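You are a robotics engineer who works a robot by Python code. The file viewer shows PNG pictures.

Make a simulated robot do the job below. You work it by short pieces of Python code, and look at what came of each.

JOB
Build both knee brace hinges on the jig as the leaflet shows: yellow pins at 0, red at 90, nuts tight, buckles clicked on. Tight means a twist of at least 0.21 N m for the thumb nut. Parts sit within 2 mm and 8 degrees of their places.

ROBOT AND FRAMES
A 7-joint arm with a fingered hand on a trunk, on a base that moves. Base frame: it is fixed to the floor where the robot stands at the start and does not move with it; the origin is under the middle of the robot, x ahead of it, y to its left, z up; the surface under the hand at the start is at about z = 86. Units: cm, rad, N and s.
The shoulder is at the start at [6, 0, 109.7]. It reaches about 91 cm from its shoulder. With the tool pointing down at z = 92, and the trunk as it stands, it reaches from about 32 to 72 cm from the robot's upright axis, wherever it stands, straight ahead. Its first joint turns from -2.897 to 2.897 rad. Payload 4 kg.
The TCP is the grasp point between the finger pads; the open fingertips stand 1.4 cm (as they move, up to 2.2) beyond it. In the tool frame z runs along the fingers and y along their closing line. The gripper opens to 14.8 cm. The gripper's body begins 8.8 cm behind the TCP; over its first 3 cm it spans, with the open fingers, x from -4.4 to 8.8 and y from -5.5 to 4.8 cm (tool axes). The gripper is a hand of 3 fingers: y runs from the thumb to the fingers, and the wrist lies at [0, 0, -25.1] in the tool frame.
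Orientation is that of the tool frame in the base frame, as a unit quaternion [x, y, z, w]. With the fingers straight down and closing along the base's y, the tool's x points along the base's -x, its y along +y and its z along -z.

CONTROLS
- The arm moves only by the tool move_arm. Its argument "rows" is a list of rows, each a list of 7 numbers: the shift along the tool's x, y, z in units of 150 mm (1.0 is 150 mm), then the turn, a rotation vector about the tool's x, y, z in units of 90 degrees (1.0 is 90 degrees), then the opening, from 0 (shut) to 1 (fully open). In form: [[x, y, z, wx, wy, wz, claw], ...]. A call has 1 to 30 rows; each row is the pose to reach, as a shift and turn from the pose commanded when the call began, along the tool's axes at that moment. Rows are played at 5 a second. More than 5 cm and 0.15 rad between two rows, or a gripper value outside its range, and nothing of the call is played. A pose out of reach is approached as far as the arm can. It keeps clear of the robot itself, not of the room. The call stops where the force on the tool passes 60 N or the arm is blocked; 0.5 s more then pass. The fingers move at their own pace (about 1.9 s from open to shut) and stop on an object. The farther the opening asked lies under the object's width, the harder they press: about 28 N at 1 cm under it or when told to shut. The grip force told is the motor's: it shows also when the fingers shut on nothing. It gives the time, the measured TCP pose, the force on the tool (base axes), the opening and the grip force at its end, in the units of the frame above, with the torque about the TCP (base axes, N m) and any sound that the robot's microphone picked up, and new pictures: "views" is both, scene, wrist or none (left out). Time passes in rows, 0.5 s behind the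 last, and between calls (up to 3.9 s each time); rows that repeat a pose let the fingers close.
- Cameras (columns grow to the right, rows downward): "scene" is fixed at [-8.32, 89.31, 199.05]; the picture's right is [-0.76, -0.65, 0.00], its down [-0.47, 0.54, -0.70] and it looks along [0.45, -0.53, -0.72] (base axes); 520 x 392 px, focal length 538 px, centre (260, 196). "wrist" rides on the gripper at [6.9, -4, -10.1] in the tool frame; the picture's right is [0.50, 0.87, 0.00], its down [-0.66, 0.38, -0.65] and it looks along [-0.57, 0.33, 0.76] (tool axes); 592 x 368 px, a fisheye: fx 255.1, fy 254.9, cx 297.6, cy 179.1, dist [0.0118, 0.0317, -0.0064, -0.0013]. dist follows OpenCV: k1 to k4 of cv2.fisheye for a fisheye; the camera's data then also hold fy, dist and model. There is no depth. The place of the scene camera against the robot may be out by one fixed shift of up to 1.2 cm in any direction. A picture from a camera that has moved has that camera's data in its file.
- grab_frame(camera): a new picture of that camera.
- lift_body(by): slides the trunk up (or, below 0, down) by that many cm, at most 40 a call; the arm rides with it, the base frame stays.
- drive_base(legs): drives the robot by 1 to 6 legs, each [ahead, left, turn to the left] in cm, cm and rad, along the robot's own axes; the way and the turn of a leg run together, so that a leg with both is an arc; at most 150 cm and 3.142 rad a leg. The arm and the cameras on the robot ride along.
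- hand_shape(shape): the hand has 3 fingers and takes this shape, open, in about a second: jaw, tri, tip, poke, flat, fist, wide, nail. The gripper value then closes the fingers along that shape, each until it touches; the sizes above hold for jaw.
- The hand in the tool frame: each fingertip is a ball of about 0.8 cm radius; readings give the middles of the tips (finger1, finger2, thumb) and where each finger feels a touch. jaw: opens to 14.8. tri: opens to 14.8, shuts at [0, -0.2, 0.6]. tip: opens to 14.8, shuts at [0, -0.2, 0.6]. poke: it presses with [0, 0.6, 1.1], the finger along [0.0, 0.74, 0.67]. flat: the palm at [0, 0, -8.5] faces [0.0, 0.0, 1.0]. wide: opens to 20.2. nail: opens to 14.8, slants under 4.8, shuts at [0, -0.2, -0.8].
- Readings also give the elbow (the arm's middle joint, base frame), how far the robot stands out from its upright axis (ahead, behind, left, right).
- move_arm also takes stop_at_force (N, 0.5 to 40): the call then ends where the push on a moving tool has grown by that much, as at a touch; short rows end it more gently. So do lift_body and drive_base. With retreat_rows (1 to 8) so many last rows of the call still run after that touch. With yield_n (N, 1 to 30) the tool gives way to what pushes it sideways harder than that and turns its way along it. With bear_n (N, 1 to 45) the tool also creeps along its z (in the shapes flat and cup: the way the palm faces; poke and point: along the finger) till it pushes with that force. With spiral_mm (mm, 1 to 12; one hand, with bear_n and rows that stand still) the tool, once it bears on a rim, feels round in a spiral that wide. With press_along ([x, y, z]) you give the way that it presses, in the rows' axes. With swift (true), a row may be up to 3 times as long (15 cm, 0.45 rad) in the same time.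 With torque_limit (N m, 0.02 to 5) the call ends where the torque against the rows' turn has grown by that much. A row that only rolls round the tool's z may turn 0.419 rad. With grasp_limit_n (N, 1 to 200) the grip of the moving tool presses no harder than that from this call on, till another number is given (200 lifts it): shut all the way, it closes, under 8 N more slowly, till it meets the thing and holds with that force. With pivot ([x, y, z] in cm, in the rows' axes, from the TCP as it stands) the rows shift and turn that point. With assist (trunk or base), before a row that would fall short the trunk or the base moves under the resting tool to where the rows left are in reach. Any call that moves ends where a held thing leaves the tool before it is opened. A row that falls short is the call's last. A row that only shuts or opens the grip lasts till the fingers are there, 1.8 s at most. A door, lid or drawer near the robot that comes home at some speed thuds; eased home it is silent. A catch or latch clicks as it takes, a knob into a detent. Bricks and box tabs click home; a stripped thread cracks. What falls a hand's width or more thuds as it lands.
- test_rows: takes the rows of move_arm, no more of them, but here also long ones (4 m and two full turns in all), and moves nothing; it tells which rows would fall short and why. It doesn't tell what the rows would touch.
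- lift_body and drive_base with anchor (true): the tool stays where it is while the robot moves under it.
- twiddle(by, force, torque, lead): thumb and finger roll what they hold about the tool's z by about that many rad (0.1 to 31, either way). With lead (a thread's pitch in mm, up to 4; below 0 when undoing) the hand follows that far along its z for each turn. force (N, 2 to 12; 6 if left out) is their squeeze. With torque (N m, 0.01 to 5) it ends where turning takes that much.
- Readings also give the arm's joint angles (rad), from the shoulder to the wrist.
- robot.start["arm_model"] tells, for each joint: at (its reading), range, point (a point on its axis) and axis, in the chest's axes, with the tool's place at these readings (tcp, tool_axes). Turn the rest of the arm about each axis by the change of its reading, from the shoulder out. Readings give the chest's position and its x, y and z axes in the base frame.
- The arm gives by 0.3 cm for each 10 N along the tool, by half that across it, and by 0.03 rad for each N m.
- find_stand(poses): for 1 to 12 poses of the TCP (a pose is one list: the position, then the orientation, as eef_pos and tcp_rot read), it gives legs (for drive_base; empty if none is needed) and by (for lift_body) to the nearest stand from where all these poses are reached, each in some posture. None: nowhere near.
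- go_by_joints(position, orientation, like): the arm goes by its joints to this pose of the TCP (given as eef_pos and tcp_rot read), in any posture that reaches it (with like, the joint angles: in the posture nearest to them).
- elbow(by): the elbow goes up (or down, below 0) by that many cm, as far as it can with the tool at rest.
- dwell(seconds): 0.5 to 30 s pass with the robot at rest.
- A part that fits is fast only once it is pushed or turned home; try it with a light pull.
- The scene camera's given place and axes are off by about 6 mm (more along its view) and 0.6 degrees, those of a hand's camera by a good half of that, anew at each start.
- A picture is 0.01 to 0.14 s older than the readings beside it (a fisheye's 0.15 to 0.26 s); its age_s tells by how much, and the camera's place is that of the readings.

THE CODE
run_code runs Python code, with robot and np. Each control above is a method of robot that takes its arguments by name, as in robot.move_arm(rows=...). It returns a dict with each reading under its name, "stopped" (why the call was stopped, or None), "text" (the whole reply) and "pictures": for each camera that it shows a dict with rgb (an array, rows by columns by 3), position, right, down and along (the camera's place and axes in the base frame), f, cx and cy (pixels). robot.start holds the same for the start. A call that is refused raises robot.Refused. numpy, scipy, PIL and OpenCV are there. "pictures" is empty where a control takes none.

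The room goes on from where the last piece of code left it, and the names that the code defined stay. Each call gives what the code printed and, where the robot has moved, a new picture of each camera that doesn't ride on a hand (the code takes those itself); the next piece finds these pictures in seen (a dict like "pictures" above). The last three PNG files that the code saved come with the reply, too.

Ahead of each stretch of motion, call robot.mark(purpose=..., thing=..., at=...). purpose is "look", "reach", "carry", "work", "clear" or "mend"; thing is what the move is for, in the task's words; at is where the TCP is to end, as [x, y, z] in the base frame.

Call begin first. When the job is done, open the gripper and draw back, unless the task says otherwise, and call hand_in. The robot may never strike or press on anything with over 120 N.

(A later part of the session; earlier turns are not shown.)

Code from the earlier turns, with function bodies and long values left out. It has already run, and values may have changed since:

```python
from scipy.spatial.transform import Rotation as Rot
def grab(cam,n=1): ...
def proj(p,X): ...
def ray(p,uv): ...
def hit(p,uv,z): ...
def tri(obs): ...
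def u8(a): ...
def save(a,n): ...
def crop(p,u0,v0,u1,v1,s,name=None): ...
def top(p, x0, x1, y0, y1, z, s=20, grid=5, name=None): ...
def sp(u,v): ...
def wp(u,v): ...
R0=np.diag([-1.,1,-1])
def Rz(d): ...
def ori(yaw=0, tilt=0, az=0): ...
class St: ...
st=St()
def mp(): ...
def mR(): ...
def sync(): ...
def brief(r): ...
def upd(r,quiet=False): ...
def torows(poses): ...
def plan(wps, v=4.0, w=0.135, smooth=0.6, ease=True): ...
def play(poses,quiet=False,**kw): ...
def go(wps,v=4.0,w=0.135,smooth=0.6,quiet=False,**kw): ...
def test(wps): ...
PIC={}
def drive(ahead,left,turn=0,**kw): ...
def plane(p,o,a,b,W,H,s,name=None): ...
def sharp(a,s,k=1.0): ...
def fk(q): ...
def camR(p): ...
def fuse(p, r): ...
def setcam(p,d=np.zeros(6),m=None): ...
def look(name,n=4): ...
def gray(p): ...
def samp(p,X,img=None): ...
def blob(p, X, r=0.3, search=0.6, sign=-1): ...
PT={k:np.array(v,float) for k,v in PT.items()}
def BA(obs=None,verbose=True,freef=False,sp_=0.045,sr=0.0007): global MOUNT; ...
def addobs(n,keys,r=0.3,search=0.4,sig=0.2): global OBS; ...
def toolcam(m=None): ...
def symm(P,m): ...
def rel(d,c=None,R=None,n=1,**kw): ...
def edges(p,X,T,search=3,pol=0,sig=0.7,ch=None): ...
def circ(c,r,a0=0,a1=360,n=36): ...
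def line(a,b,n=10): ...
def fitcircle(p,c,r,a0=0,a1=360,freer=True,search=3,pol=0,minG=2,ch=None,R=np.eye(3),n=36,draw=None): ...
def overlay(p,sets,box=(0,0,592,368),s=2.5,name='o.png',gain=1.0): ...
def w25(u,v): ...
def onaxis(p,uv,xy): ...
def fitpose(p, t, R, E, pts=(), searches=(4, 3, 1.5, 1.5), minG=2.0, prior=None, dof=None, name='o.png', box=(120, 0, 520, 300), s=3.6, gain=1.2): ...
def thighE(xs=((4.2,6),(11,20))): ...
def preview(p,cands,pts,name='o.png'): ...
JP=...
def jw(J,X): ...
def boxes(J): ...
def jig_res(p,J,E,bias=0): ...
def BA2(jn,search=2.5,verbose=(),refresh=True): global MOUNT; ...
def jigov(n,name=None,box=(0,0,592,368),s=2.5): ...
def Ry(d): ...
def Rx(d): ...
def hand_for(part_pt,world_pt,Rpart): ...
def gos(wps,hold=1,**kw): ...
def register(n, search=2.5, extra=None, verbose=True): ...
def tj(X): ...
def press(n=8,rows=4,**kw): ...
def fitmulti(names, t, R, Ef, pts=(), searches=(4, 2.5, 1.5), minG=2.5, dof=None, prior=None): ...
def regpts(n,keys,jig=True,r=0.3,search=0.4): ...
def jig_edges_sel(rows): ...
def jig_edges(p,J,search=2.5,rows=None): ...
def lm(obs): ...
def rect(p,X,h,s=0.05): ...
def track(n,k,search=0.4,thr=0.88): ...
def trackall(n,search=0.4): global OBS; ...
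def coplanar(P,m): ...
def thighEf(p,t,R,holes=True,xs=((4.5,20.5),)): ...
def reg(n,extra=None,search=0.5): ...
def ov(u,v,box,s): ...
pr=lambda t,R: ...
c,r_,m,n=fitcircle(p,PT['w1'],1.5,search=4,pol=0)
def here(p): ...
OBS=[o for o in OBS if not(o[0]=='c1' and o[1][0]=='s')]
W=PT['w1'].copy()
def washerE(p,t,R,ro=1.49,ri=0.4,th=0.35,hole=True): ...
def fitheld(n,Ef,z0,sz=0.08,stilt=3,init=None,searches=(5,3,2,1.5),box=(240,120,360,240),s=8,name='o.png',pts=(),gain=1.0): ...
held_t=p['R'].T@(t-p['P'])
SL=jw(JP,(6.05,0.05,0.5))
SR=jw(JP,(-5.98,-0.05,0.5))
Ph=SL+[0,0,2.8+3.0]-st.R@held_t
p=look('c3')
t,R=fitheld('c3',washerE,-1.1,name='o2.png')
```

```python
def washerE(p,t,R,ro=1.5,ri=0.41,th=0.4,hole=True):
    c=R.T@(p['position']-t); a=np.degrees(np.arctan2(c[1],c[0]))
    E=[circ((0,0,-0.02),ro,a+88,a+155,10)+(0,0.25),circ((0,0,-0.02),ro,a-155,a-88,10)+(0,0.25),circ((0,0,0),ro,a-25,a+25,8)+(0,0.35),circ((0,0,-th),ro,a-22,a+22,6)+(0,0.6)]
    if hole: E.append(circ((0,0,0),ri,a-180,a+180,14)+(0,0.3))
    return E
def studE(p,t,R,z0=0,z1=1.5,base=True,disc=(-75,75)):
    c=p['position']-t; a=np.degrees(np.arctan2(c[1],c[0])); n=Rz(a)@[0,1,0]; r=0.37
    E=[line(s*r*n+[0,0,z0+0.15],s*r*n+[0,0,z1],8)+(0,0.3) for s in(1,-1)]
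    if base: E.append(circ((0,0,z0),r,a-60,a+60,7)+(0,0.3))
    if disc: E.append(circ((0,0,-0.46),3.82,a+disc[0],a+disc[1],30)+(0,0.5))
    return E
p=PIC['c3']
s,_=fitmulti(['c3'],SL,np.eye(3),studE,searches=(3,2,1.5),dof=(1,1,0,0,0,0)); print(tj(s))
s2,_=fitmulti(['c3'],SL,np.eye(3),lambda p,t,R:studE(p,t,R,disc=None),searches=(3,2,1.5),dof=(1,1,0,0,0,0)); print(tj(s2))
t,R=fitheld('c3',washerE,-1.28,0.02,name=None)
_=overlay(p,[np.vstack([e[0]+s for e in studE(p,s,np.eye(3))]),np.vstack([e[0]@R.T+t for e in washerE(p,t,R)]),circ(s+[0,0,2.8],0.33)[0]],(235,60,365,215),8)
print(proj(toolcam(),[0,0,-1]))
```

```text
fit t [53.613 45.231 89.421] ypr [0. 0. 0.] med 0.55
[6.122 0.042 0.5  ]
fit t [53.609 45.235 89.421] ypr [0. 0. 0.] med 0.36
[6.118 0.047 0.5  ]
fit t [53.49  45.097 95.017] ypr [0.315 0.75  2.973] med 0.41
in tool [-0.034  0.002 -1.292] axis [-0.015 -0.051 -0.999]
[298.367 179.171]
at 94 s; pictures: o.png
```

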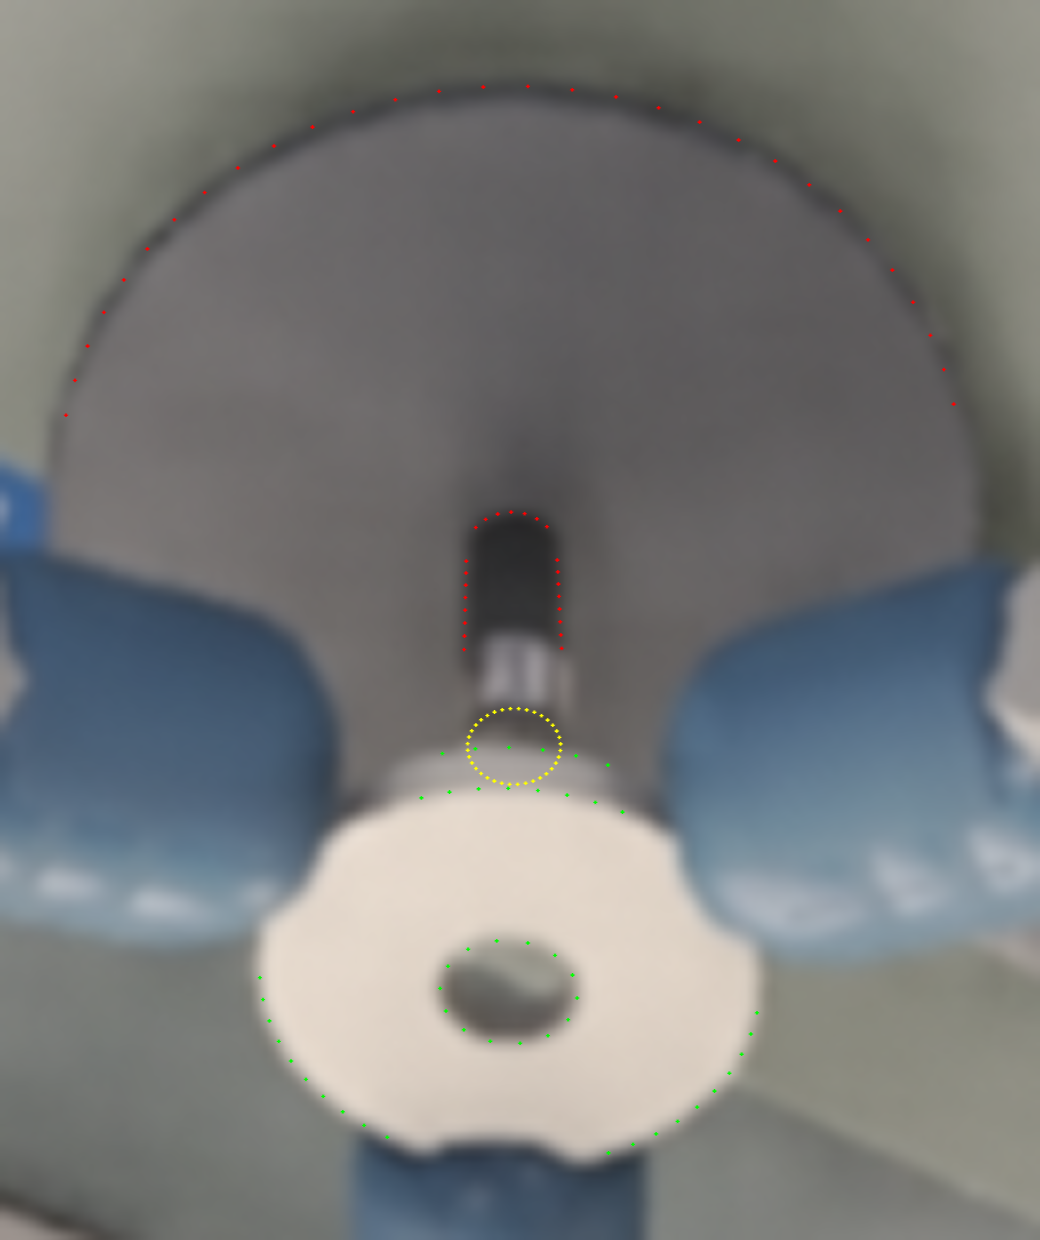

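```python
def tostud(s,t,R,th,gap):
    b=t-th*R[:,2]; return np.array([s[0]-b[0],s[1]-b[1],s[2]+2.8+gap-b[2]])
SL=s.copy(); d=tostud(SL,t,R,0.4,0.25); print(d)
robot.mark(purpose='carry',thing='washer onto the LEFT stud',at=list(st.p+d))
gos([(st.p+d*[1,1,0.5],None,None),(st.p+d,None,None)],v=0.7,smooth=0.4,stop_at_force=3)
p=look('c4'); reg('c4')
s,_=fitmulti(['c4'],SL,np.eye(3),lambda p,t,R:studE(p,t,R,z1=0.5,disc=(-60,60)),searches=(3,2,1.5),dof=(1,1,0,0,0,0))
t,R=fitheld('c4',washerE,-1.28,0.02,name=None); print(tostud(s,t,R,0.4,0))
_=overlay(p,[np.vstack([e[0]+s for e in studE(p,s,np.eye(3))]),np.vstack([e[0]@R.T+t for e in washerE(p,t,R)]),circ(s+[0,0,2.8],0.33)[0]],(235,60,365,215),8)
```

```text
[ 0.129  0.113 -2.147]
clock: 95.2 | eef_pos: [53.55, 45.05, 91.53] | tcp_rot: [-0.003, 1.0, 0.001, 0.002] | wrist_force: [0.7, 0.1, -0.3] | wrist_torque: [-0.01, -0.02, 0.01] | grip_width: 2.61 | gripper_force: 4.6 | fingertips: [[1.77, 0.99, -0.92], [-1.84, 1.0, -0.85], [-0.03, -2.1, -0.84]] | touch: [[1.23, 0.65, -0.91], [-1.3, 0.87, -0.87], [-0.11, -1.52, -0.91]] | joint angles: [-0.398, 0.803, 0.248, 1.349, -0.209, 1.011, -0.894] | joints allow a turn about the tool's z of: [4.538, -2.443] | robot x, y, heading: [0.02, 16.03, 0.001]
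reg c4 17 [ 0.066 -0.006  0.125] [ 0.323  0.089 -0.478] sd [0.013 0.021 0.019] med 0.19 cmd-act [0.087 0.159 0.152]
{'jH': 0.19, 'jG': 0.06, 'jT': 0.04, 'jFT': 0.28}
fit t [53.566 45.225 89.421] ypr [0. 0. 0.] med 0.42
fit t [53.671 45.179 92.885] ypr [ 0.35  -1.019  0.468] med 0.22
in tool [ 0.004  0.057 -1.296] axis [ 0.015 -0.006 -1.   ]
[-0.112  0.042 -0.265]
at 95 s; pictures: scene, o.png
```

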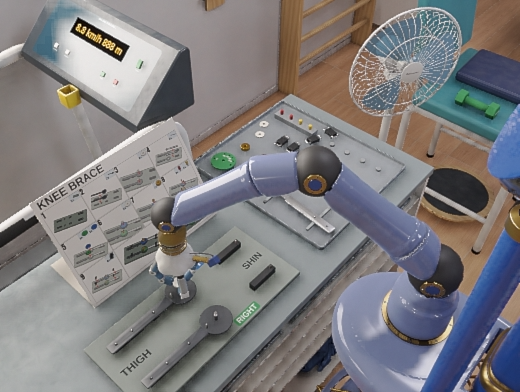

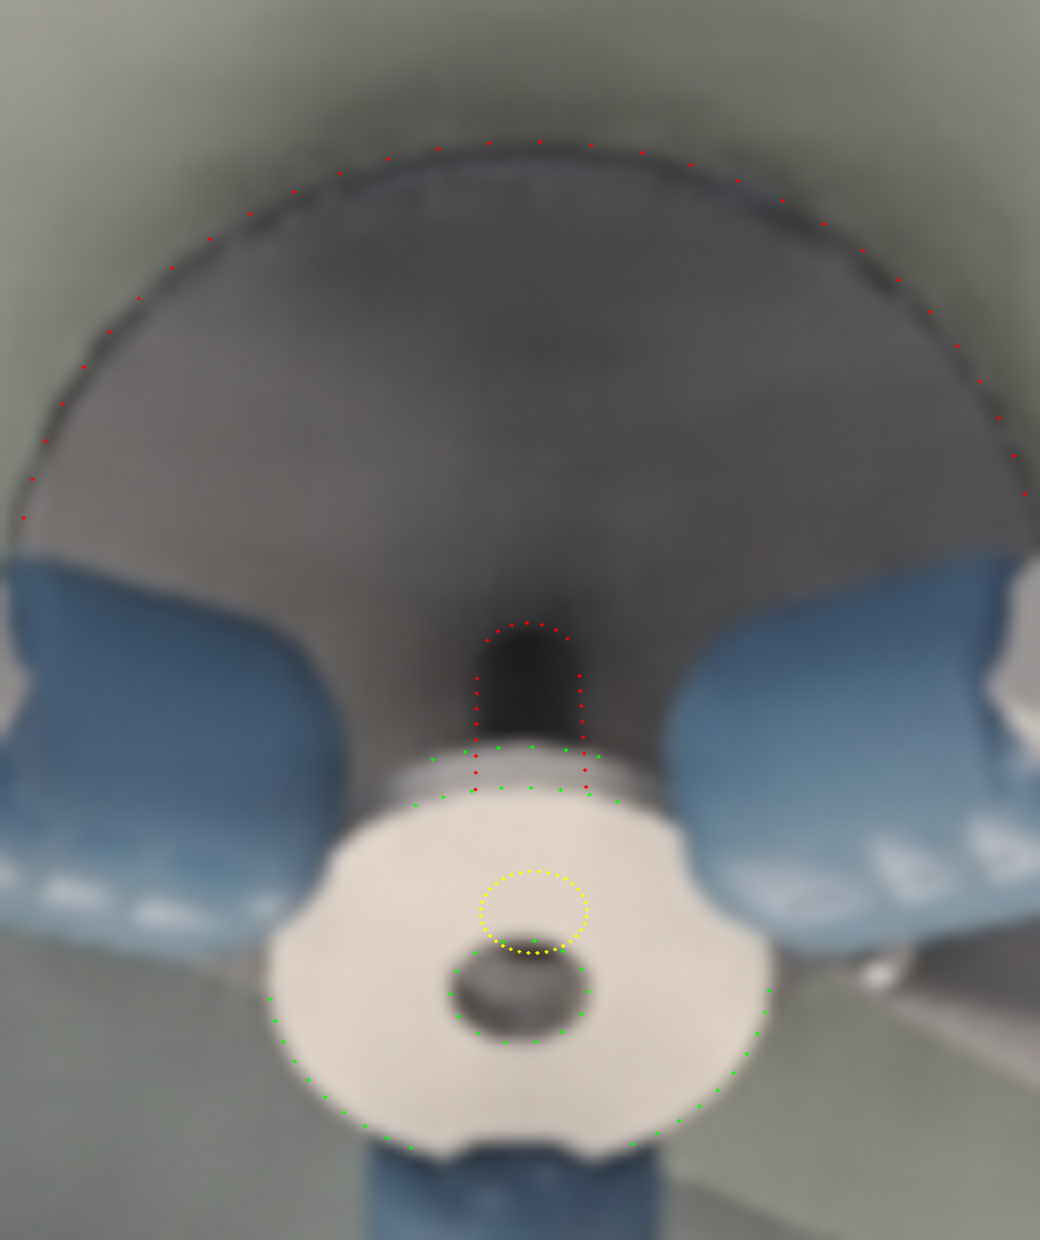

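```python
P=st.p+[-0.09,0.04,0]
play([(P-[0,0,z],st.R,0) for z in(0.05,0.25,0.45,0.7,1.1,1.5,1.9)],stop_at_force=2.5)
p=look('c5'); _=crop(p,200,40,400,240,5,'w.png'); print(p['P'])
```

```text
clock: 96.9 | eef_pos: [53.52, 45.16, 89.62] | tcp_rot: [-0.003, 1.0, 0.001, 0.002] | wrist_force: [0.1, 0.2, 1.2] | wrist_torque: [0.0, 0.03, 0.0] | grip_width: 2.61 | gripper_force: 4.6 | fingertips: [[1.77, 0.99, -0.92], [-1.88, 0.93, -0.96], [-0.03, -2.1, -0.84]] | touch: [[1.16, 0.65, -0.9], [-1.25, 0.68, -0.83], [-0.03, -1.61, -0.83]] | joint angles: [-0.401, 0.831, 0.243, 1.363, -0.216, 0.969, -0.887] | joints allow a turn about the tool's z of: [4.538, -2.443] | robot x, y, heading: [0.02, 16.03, 0.001]
[53.537 45.19  89.547]
at 97 s; pictures: scene, w.png
```

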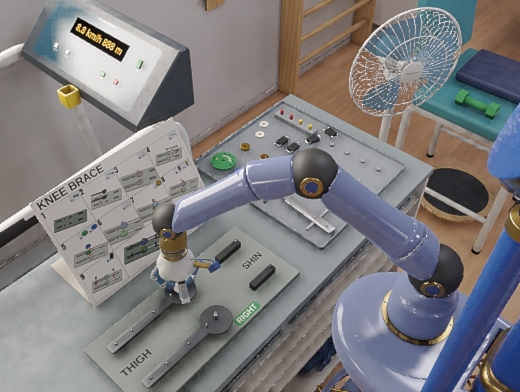

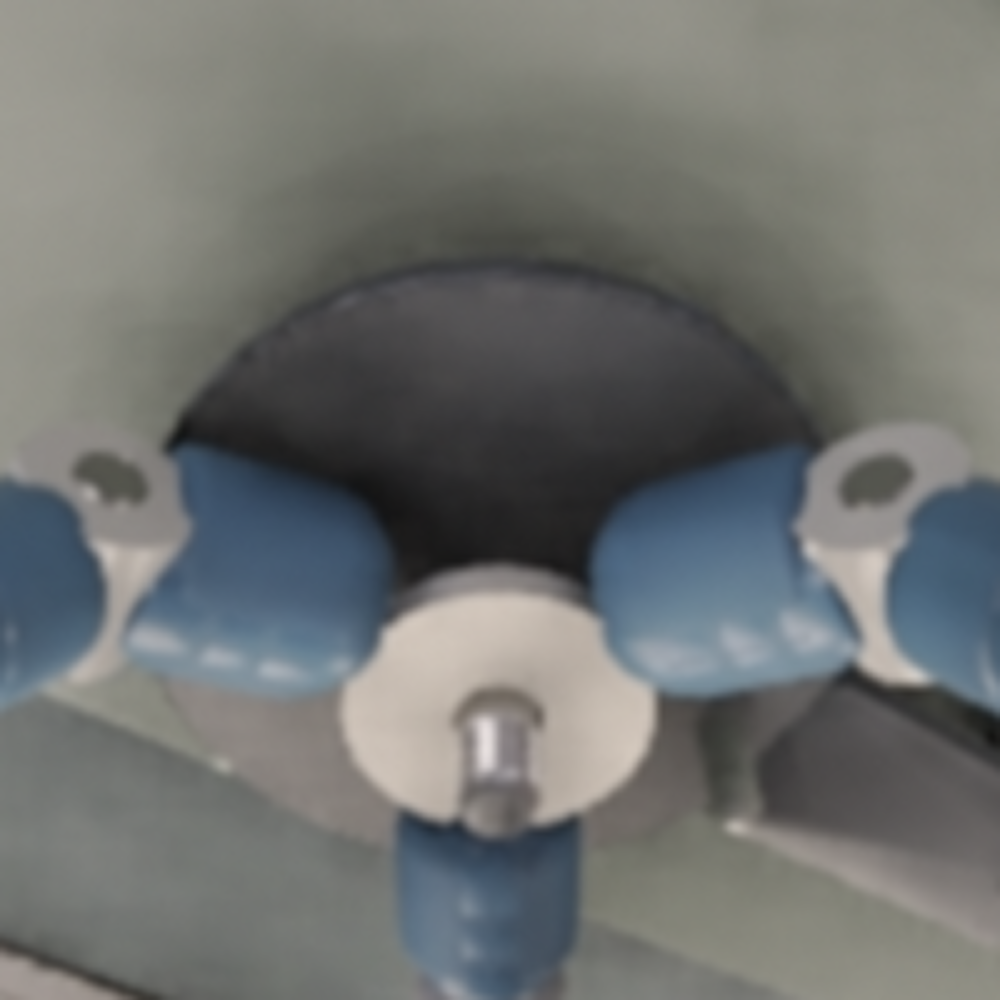

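```python
robot.mark(purpose='clear',thing='washer',at=list(st.p+[0,0,4]))
play([(st.p+[0,0,0.15],st.R,0.27)]*2)
gos([(st.p+[0,0,3.5],None,None,1.5)],hold=0)
p=look('c6'); a=crop(p,200,40,400,240,4)
W=PT['w2'].copy()
robot.mark(purpose='reach',thing='second washer',at=[W[0],W[1],86.55])
gos([((55,36,95),None,None),((W[0]-0.5,W[1]+3,93),ori(6),None),((W[0],W[1],90),ori(6),None,2)])
p=look('d1'); regpts('d1','w2 sA0 bk n1'); here(p)
print(fitcircle(p,PT['w2'],1.5,search=3))
save(a,'c.png'); crop(p,0,0,592,368,2.5,'w.png'); _=top(p,55,75,-2,14,87.85,s=50,grid=1,name='t.png')
```

```text
clock: 97.8 | eef_pos: [53.55, 45.19, 89.71] | tcp_rot: [-0.003, 1.0, 0.001, 0.002] | wrist_force: [0.0, -0.1, -0.4] | wrist_torque: [-0.01, -0.02, 0.0] | grip_width: 3.15 | gripper_force: 0.2 | fingertips: [[1.91, 0.99, -0.82], [-2.13, 1.08, -0.99], [0.02, -2.5, -0.77]] | joint angles: [-0.401, 0.827, 0.244, 1.363, -0.216, 0.974, -0.887] | joints allow a turn about the tool's z of: [4.538, -2.443] | robot x, y, heading: [0.02, 16.03, 0.001]
clock: 98.9 | eef_pos: [53.46, 45.25, 93.38] | tcp_rot: [-0.002, 1.0, 0.002, 0.002] | wrist_force: [-0.4, 0.6, -0.5] | wrist_torque: [-0.01, 0.02, -0.02] | grip_width: 4.0 | gripper_force: 0.2 | fingertips: [[2.4, 1.28, -0.84], [-2.49, 1.42, -0.87], [0.01, -2.76, -0.81]] | joint angles: [-0.396, 0.777, 0.255, 1.339, -0.204, 1.047, -0.894] | joints allow a turn about the tool's z of: [4.538, -2.443] | robot x, y, heading: [0.02, 16.03, 0.001]
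clock: 102.4 | eef_pos: [63.27, 5.45, 89.78] | tcp_rot: [-0.055, 0.998, 0.002, 0.001] | wrist_force: [0.9, 0.1, 0.4] | wrist_torque: [0.0, 0.04, -0.02] | grip_width: 4.0 | gripper_force: 0.1 | fingertips: [[2.4, 1.28, -0.84], [-2.49, 1.42, -0.87], [0.01, -2.76, -0.81]] | joint angles: [0.298, 0.899, 0.208, 1.218, -0.187, 1.042, -1.754] | joints allow a turn about the tool's z of: [5.411, -1.571] | robot x, y, heading: [0.02, 16.03, 0.001]
reg d1 17 [-0.042 -0.036  0.032] [ 0.02   0.088 -7.54 ] sd [0.02  0.017 0.027] med 0.36 cmd-act [0.095 0.227 0.243]
{'w2': 0.11, 'sA0': 1.93, 'bk': 6.06, 'n1': 0.3}
(array([63.331,  5.745, 86.927]), np.float64(1.5143031035164896), 0.04765866038874395, 36)
at 102 s; pictures: scene, c.png, w.png, t.png
```

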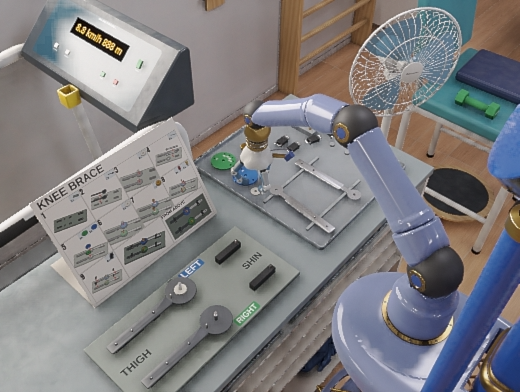

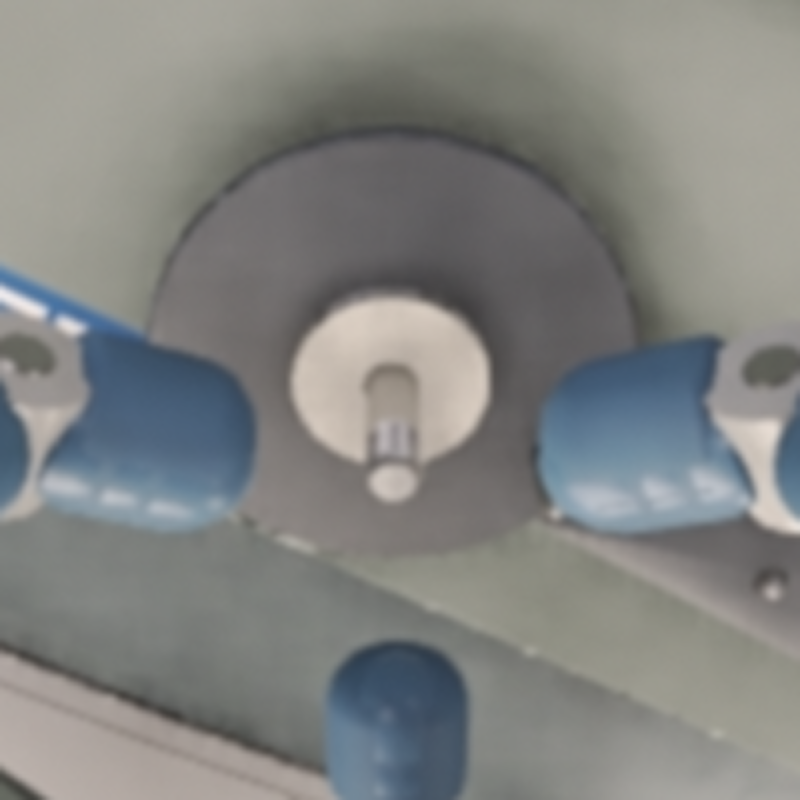

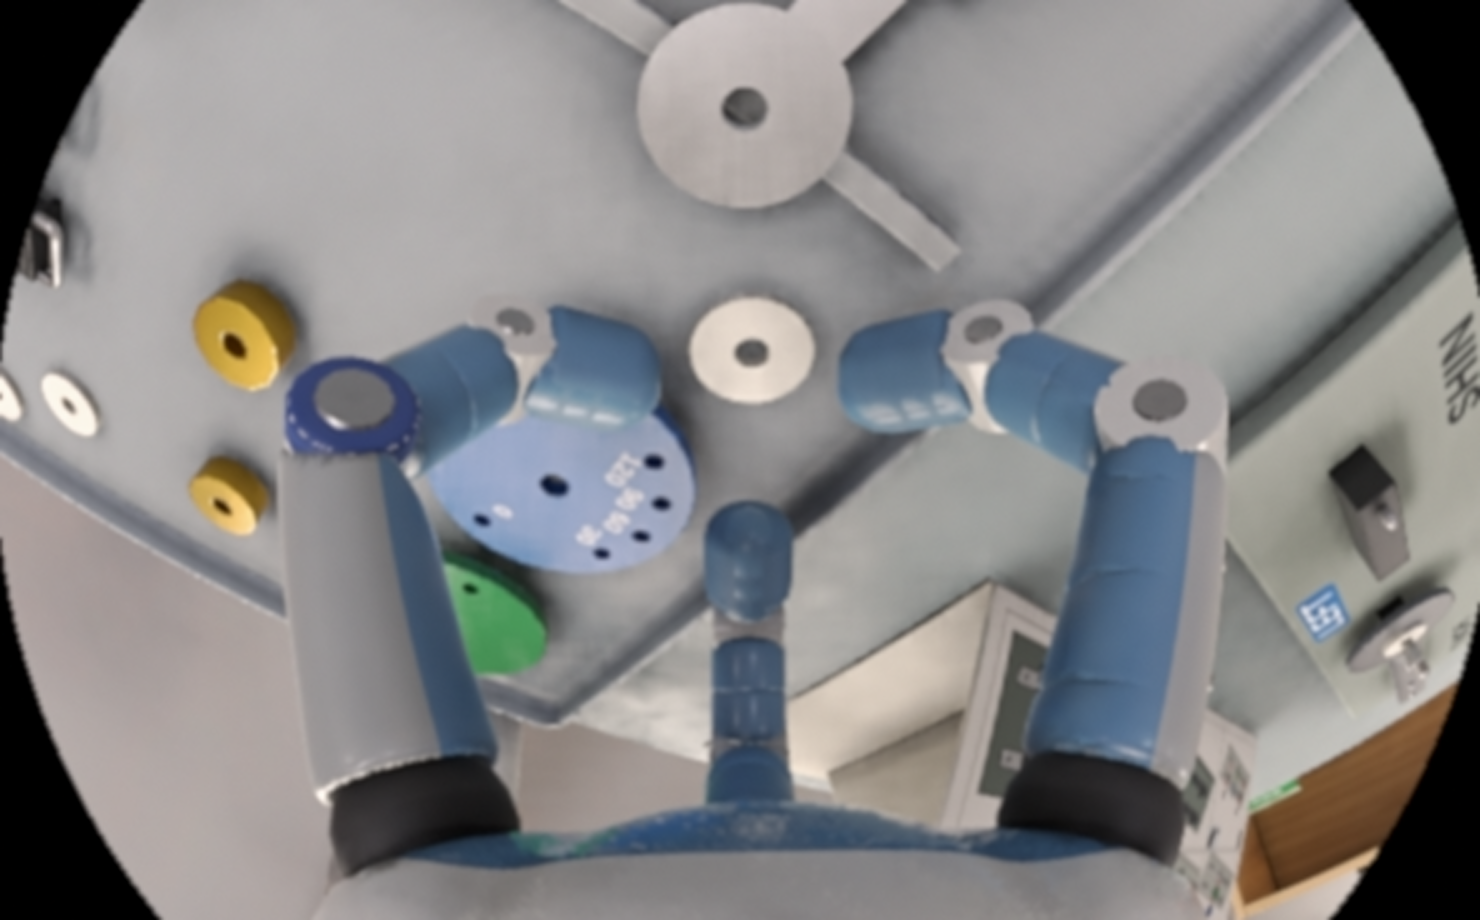

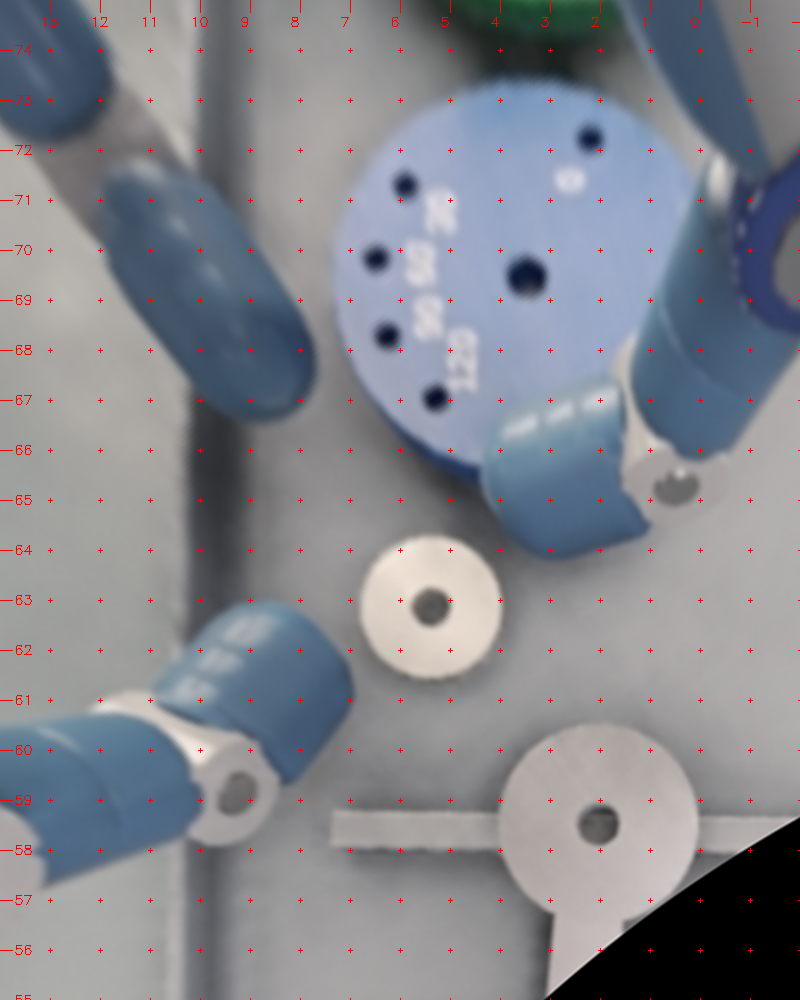

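```python
OBS=[o for o in OBS if o[0]!='d1']
regpts('d1','w2 sA0 b0 by n1',r=0.42); p=PIC['d1']; st.p=p['P'].copy()
W,_,_,_=fitcircle(p,PT['w2'],1.5,search=3); print(W)
robot.mark(purpose='reach',thing='second washer',at=[W[0],W[1],86.55])
go([((W[0],W[1],87.3),None,None,0.8),((W[0],W[1],86.2),None,None,0.25)],smooth=0,stop_at_force=2.5)
Rk=st.R.copy()
play([(st.p,st.R,0.0)]*8,grasp_limit_n=5,bear_n=3)
p=look('d2'); crop(p,200,80,400,240,6,'w.png');print(p['P'])
```

```text
reg d1 17 [-0.058 -0.022  0.041] [-0.165 -0.094 -8.175] sd [0.021 0.013 0.025] med 0.35 cmd-act [0.111 0.212 0.234]
{'w2': 0.51, 'sA0': 0.51, 'b0': 0.17, 'by': 0.07, 'n1': 0.4}
[63.321  5.763 86.927]
clock: 105.1 | eef_pos: [63.45, 5.98, 86.44] | tcp_rot: [-0.055, 0.998, 0.001, 0.0] | wrist_force: [0.5, -0.1, 2.4] | wrist_torque: [0.01, 0.1, -0.01] | grip_width: 4.04 | gripper_force: 0.1 | fingertips: [[2.38, 1.39, -0.75], [-2.49, 1.42, -0.87], [0.01, -2.76, -0.81]] | touch: [[4.19, 2.23, -0.74], -, -] | joint angles: [0.286, 0.953, 0.202, 1.22, -0.195, 0.988, -1.742] | joints allow a turn about the tool's z of: [5.411, -1.571] | robot x, y, heading: [0.02, 16.03, 0.001] | stopped in row 8: the force on the tool changed by as much as was asked; the commanded pose now lies on the row's line, as far along as the tool got
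STOPPED stopped in row 8: the force on the tool changed by as much as was asked; the commanded pose now lies on the row's line, as far along as the tool got
clock: 107.6 | eef_pos: [63.45, 5.99, 86.42] | tcp_rot: [-0.056, 0.998, 0.0, 0.001] | wrist_force: [0.5, 0.1, 3.3] | mean force: [-0.33, 0.07, 2.68] | wrist_torque: [-0.02, -0.03, 0.0] | grip_width: 2.49 | gripper_force: 5.0 | fingertips: [[1.59, 0.91, -0.79], [-1.73, 1.04, -0.94], [0.03, -2.13, -0.82]] | touch: [[1.29, 0.36, -0.23], [-1.31, 0.67, -0.33], [0.21, -1.57, -0.34]] | joint angles: [0.286, 0.951, 0.202, 1.223, -0.195, 0.983, -1.74] | joints allow a turn about the tool's z of: [5.411, -1.571] | robot x, y, heading: [0.02, 16.03, 0.001]
[63.446  6.035 86.409]
at 108 s; pictures: scene, w.png
```

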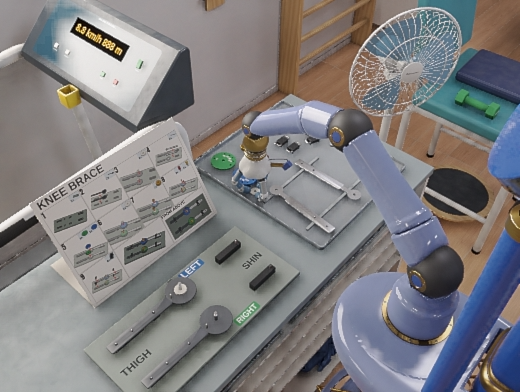

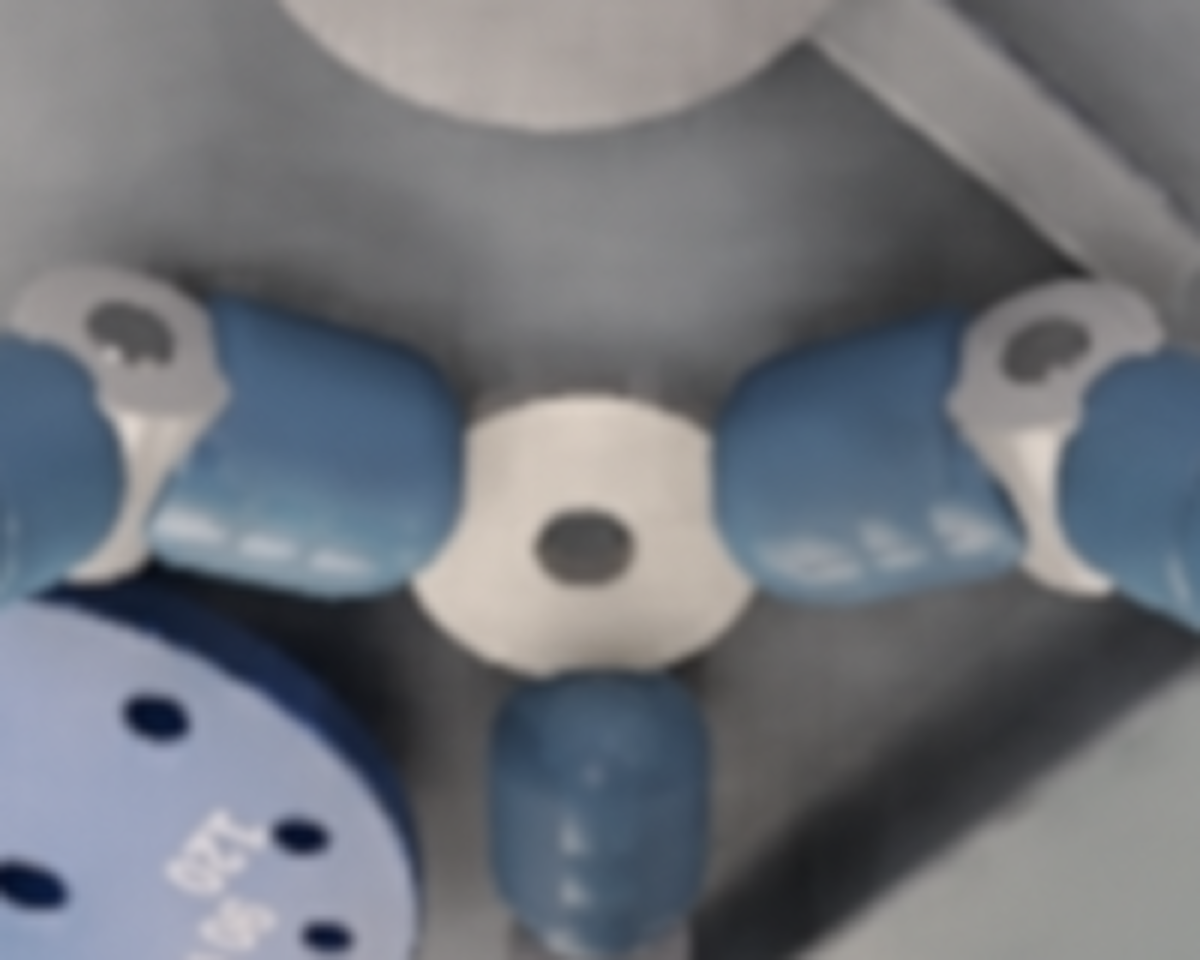

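```python
st.R=Rk
robot.mark(purpose='carry',thing='second washer',at=list(st.p+[0,0,2.4]))
play([(st.p+[0,0,z],st.R,0) for z in(0.4,1.0,1.7,2.4)])
p=look('d3'); 
def washerE2(p,t,R,ro=1.5,ri=0.41,th=0.4):
    c=R.T@(p['position']-t); a=np.degrees(np.arctan2(c[1],c[0]))
    return [circ((0,0,-0.02),ro,a+112,a+158,8)+(0,0.25),circ((0,0,-0.02),ro,a-158,a-112,8)+(0,0.25),circ((0,0,0),ro,a-32,a+32,10)+(-1,0.35),circ((0,0,0),ri,a-180,a+180,14)+(0,0.3)]
t,R=fitheld('d3',washerE2,-0.5,0.15)
```

```text
clock: 108.9 | eef_pos: [63.33, 5.82, 88.81] | tcp_rot: [-0.056, 0.998, 0.001, 0.0] | wrist_force: [-0.7, 0.1, -0.2] | wrist_torque: [0.03, 0.03, -0.01] | grip_width: 2.4 | gripper_force: 4.1 | fingertips: [[1.59, 0.91, -0.79], [-1.66, 0.83, -0.95], [0.04, -2.12, -0.79]] | touch: [[1.45, 0.26, -0.06], [-1.29, 0.48, -0.06], [0.29, -1.6, -0.12]] | joint angles: [0.291, 0.915, 0.209, 1.215, -0.19, 1.03, -1.747] | joints allow a turn about the tool's z of: [5.411, -1.571] | robot x, y, heading: [0.02, 16.03, 0.001]
fit t [63.206  5.654 89.343] ypr [ 6.393 -0.201 -0.246] med 0.3
in tool [ 0.172 -0.231 -0.525] axis [ 0.002  0.006 -1.   ]
at 109 s; pictures: scene, o.png
```

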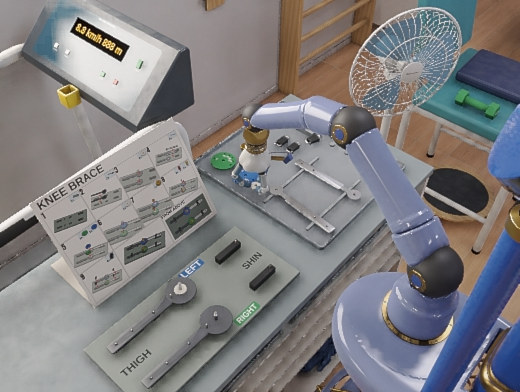

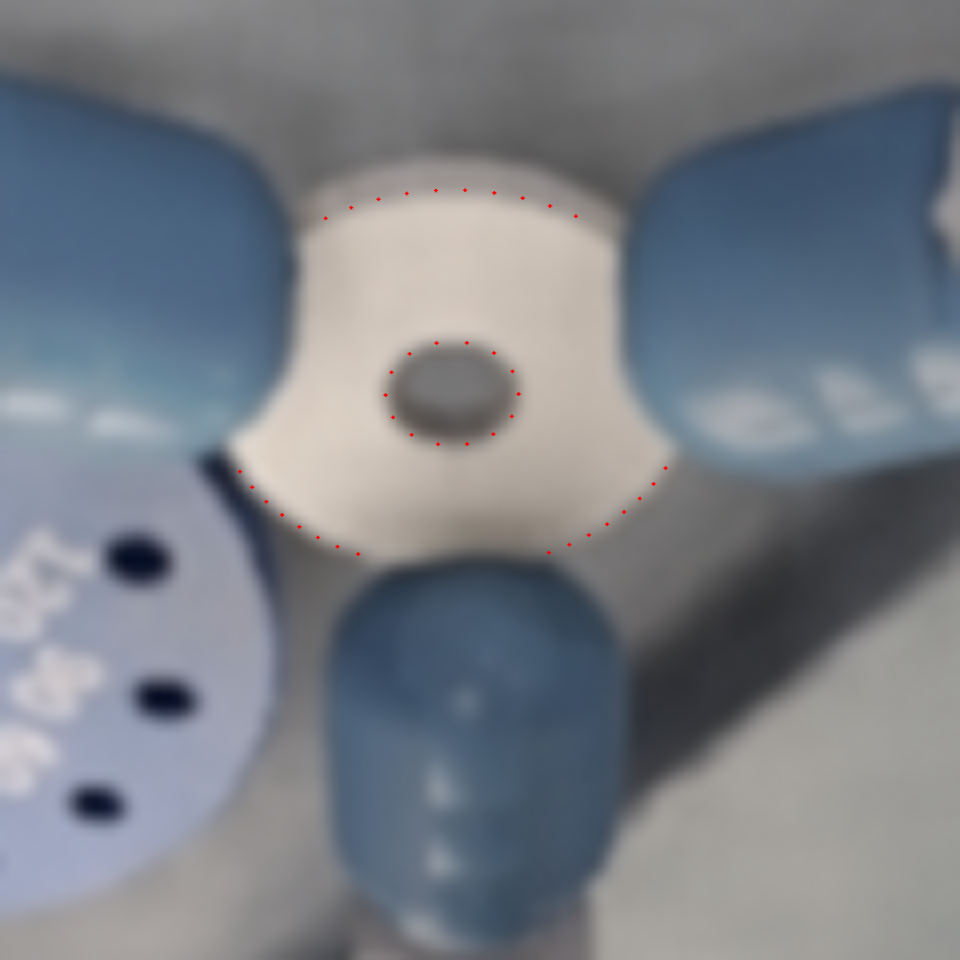

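```python
t,R=fitheld('d3',washerE2,-0.4,0.02,name=None); held_t=p['R'].T@(t-p['P'])
def hover(name,S,Ef,z0,th,gap=0.0,sz=0.02,box=(235,50,365,205),sE=None,show=True):
    p=look(name); reg(name)
    sE=sE or (lambda p,t,R:studE(p,t,R,z1=0.6,disc=(-55,55)))
    s,_=fitmulti([name],S,np.eye(3),sE,searches=(3,2,1.5),dof=(1,1,0,0,0,0))
    t,R=fitheld(name,Ef,z0,sz,name=None); d=tostud(s,t,R,th,gap); print('stud',tj(s),'move',d)
    if show: overlay(p,[np.vstack([e[0]+s for e in sE(p,s,np.eye(3))]),np.vstack([e[0]@R.T+t for e in Ef(p,t,R)]),circ(s+[0,0,2.8],0.33)[0]],box,8)
    return s,t,R,d
st.p=p['P'].copy()
Rh=ori(0); Ph=SR+[0,0,2.8+0.45+0.4]-Rh@held_t
robot.mark(purpose='carry',thing='second washer to the RIGHT stud',at=list(Ph))
gos([(st.p+[-1,1,4],None,None,2),(Ph+[2,-6,2.5],Rh,None),(Ph+[0,0,1.0],Rh,None,2),(Ph,Rh,None,0.5)],v=3.6,hold=1)
s,t,R,d=hover('d4',SR,washerE2,-0.4,0.4)
```

```text
fit t [63.282  5.711 89.227] ypr [ 6.396 -1.16   0.391] med 0.27
in tool [ 0.09  -0.184 -0.409] axis [ 0.019 -0.005 -1.   ]
clock: 113.3 | eef_pos: [41.75, 45.72, 92.37] | tcp_rot: [0.001, 1.0, -0.001, 0.0] | wrist_force: [0.4, 0.1, -0.7] | wrist_torque: [-0.01, 0.01, 0.03] | grip_width: 2.45 | gripper_force: 3.2 | fingertips: [[1.59, 0.91, -0.79], [-1.79, 0.92, -0.86], [0.0, -2.07, -0.89]] | touch: [[1.34, 0.39, -0.06], [-1.45, 0.56, -0.19], [0.3, -1.46, -0.16]] | joint angles: [-0.463, 0.557, 0.3, 1.78, -0.213, 0.838, -0.707] | joints allow a turn about the tool's z of: [4.712, -2.967] | robot x, y, heading: [0.02, 16.03, 0.001]
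reg d4 49 [0.03  0.027 0.097] [-0.199  0.22  -0.185] sd [0.017 0.022 0.022] med 0.19 cmd-act [-0.261 -0.176  0.131]
{'jH': 0.1, 'jS': 0.15, 'jHI': 0.11}
fit t [41.37  45.468 89.421] ypr [0. 0. 0.] med 0.6
fit t [41.838 45.704 92.938] ypr [-0.033 -1.566 -1.801] med 0.21
in tool [ 0.026 -0.087 -0.407] axis [ 0.028  0.029 -0.999]
stud [-6.124 -0.015  0.5  ] move [-0.479 -0.223 -0.318]
at 113 s; pictures: scene, o.png
```

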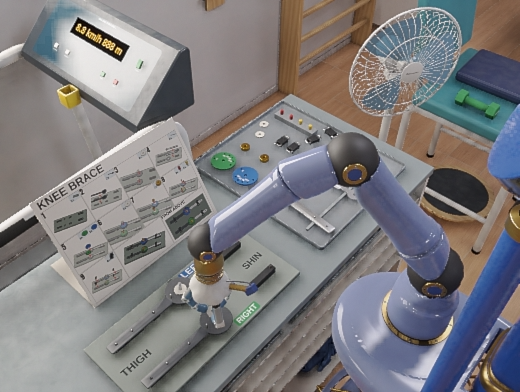

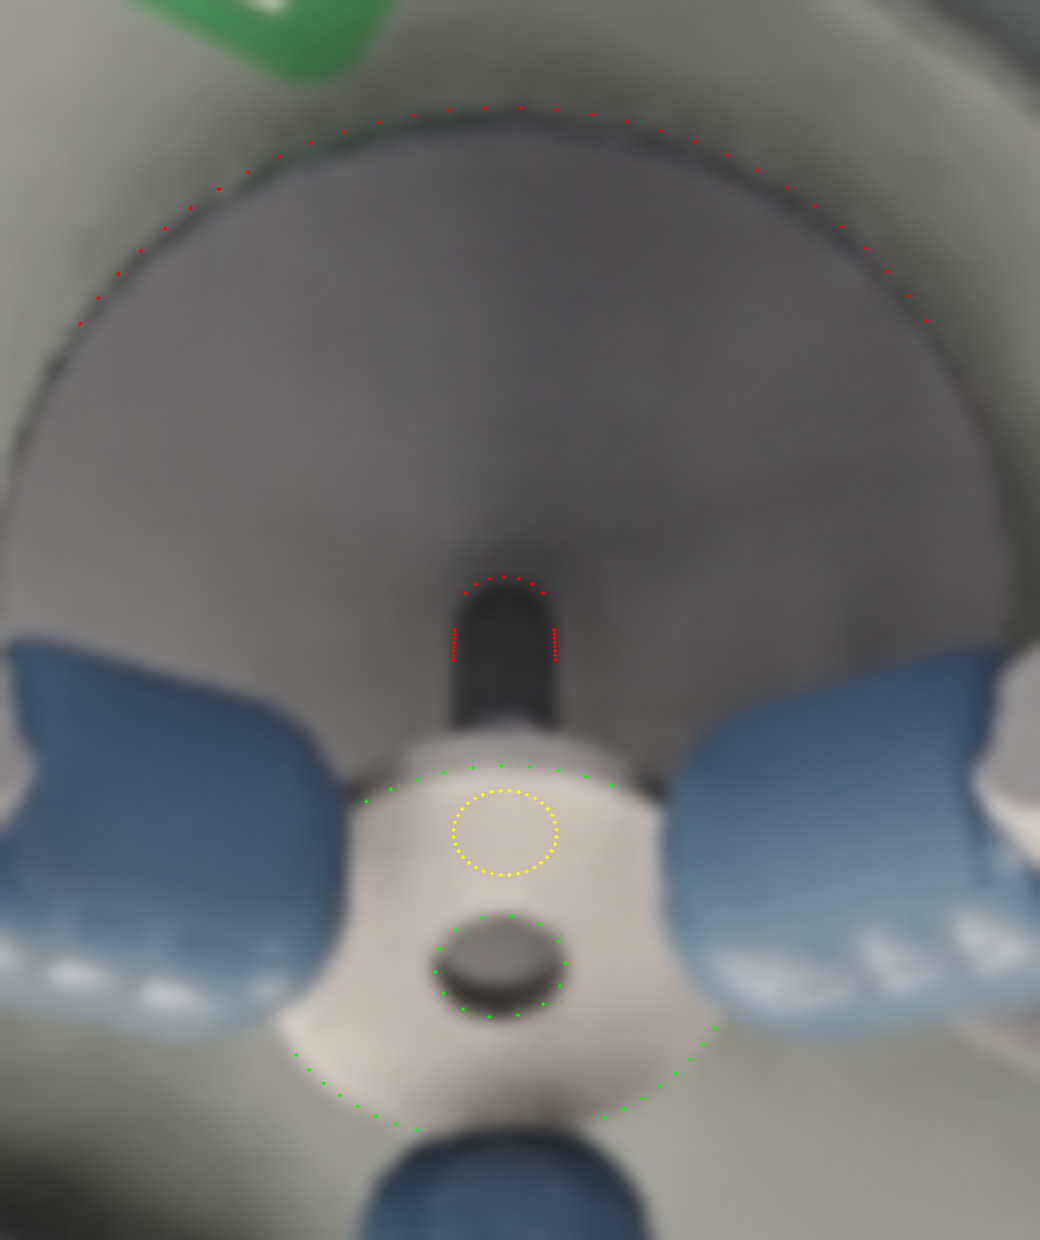

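```python
robot.mark(purpose='carry',thing='second washer onto the RIGHT stud',at=list(st.p+d+[0,0,-2.6]))
P=st.p+d+[0,0,0.2]
play([((st.p+P)/2,st.R,0),(P,st.R,0),(P,st.R,0)])
s,t,R,d=hover('d5',SR,washerE2,-0.4,0.4)
if np.hypot(*d[:2])<0.16:
    P=st.p+d*[1,1,0]; z0=-d[2]
    play([(P-[0,0,z],st.R,0) for z in(0.03,z0,z0+0.2,z0+0.45,z0+0.85,z0+1.4,z0+2.0,z0+2.45)],stop_at_force=2.0)
    p=look('d6'); _=crop(p,200,40,400,240,5,'w.png'); print(p['P'])
```

```text
clock: 114.1 | eef_pos: [41.33, 45.56, 92.42] | tcp_rot: [0.001, 1.0, 0.0, 0.0] | wrist_force: [-0.5, 0.1, 0.4] | wrist_torque: [-0.01, -0.02, 0.0] | grip_width: 2.43 | gripper_force: 3.2 | fingertips: [[1.59, 0.91, -0.79], [-1.79, 0.92, -0.86], [0.0, -2.07, -0.89]] | touch: [[1.34, 0.32, -0.12], [-1.43, 0.6, -0.11], [0.31, -1.46, -0.18]] | joint angles: [-0.463, 0.543, 0.302, 1.805, -0.211, 0.826, -0.703] | joints allow a turn about the tool's z of: [4.712, -2.967] | robot x, y, heading: [0.02, 16.03, 0.001]
reg d5 51 [ 0.105  0.026 -0.001] [-0.157  0.008  0.108] sd [0.014 0.015 0.02 ] med 0.12 cmd-act [-0.3   -0.18   0.124]
{'jH': 0.02, 'jS': 0.05, 'jHI': 0.08, 'jR': 0.23}
fit t [41.371 45.453 89.421] ypr [0. 0. 0.] med 0.27
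fit t [41.403 45.486 92.819] ypr [ 0.016 -1.128 -2.769] med 0.27
in tool [ 0.02  -0.086 -0.398] axis [ 0.02   0.047 -0.999]
stud [-6.122 -0.03   0.5  ] move [-0.04  -0.014 -0.199]
clock: 115.9 | eef_pos: [41.28, 45.47, 91.5] | tcp_rot: [0.001, 1.0, -0.001, 0.0] | wrist_force: [1.5, 1.4, 0.9] | wrist_torque: [0.0, 0.02, 0.03] | grip_width: 2.43 | gripper_force: 4.2 | fingertips: [[1.61, 0.96, -0.9], [-1.86, 1.03, -0.92], [-0.02, -2.12, -0.79]] | touch: [[1.22, 0.39, -0.27], [-1.39, 0.57, -0.23], [0.36, -1.64, -0.1]] | joint angles: [-0.466, 0.559, 0.298, 1.813, -0.22, 0.803, -0.696] | joints allow a turn about the tool's z of: [4.712, -2.967] | robot x, y, heading: [0.02, 16.03, 0.001] | stopped in row 6: the force on the tool changed by as much as was asked; the commanded pose now lies on the row's line, as far along as the tool got
STOPPED stopped in row 6: the force on the tool changed by as much as was asked; the commanded pose now lies on the row's line, as far along as the tool got
[41.245 45.506 91.462]
at 116 s; pictures: scene, o.png, w.png
```

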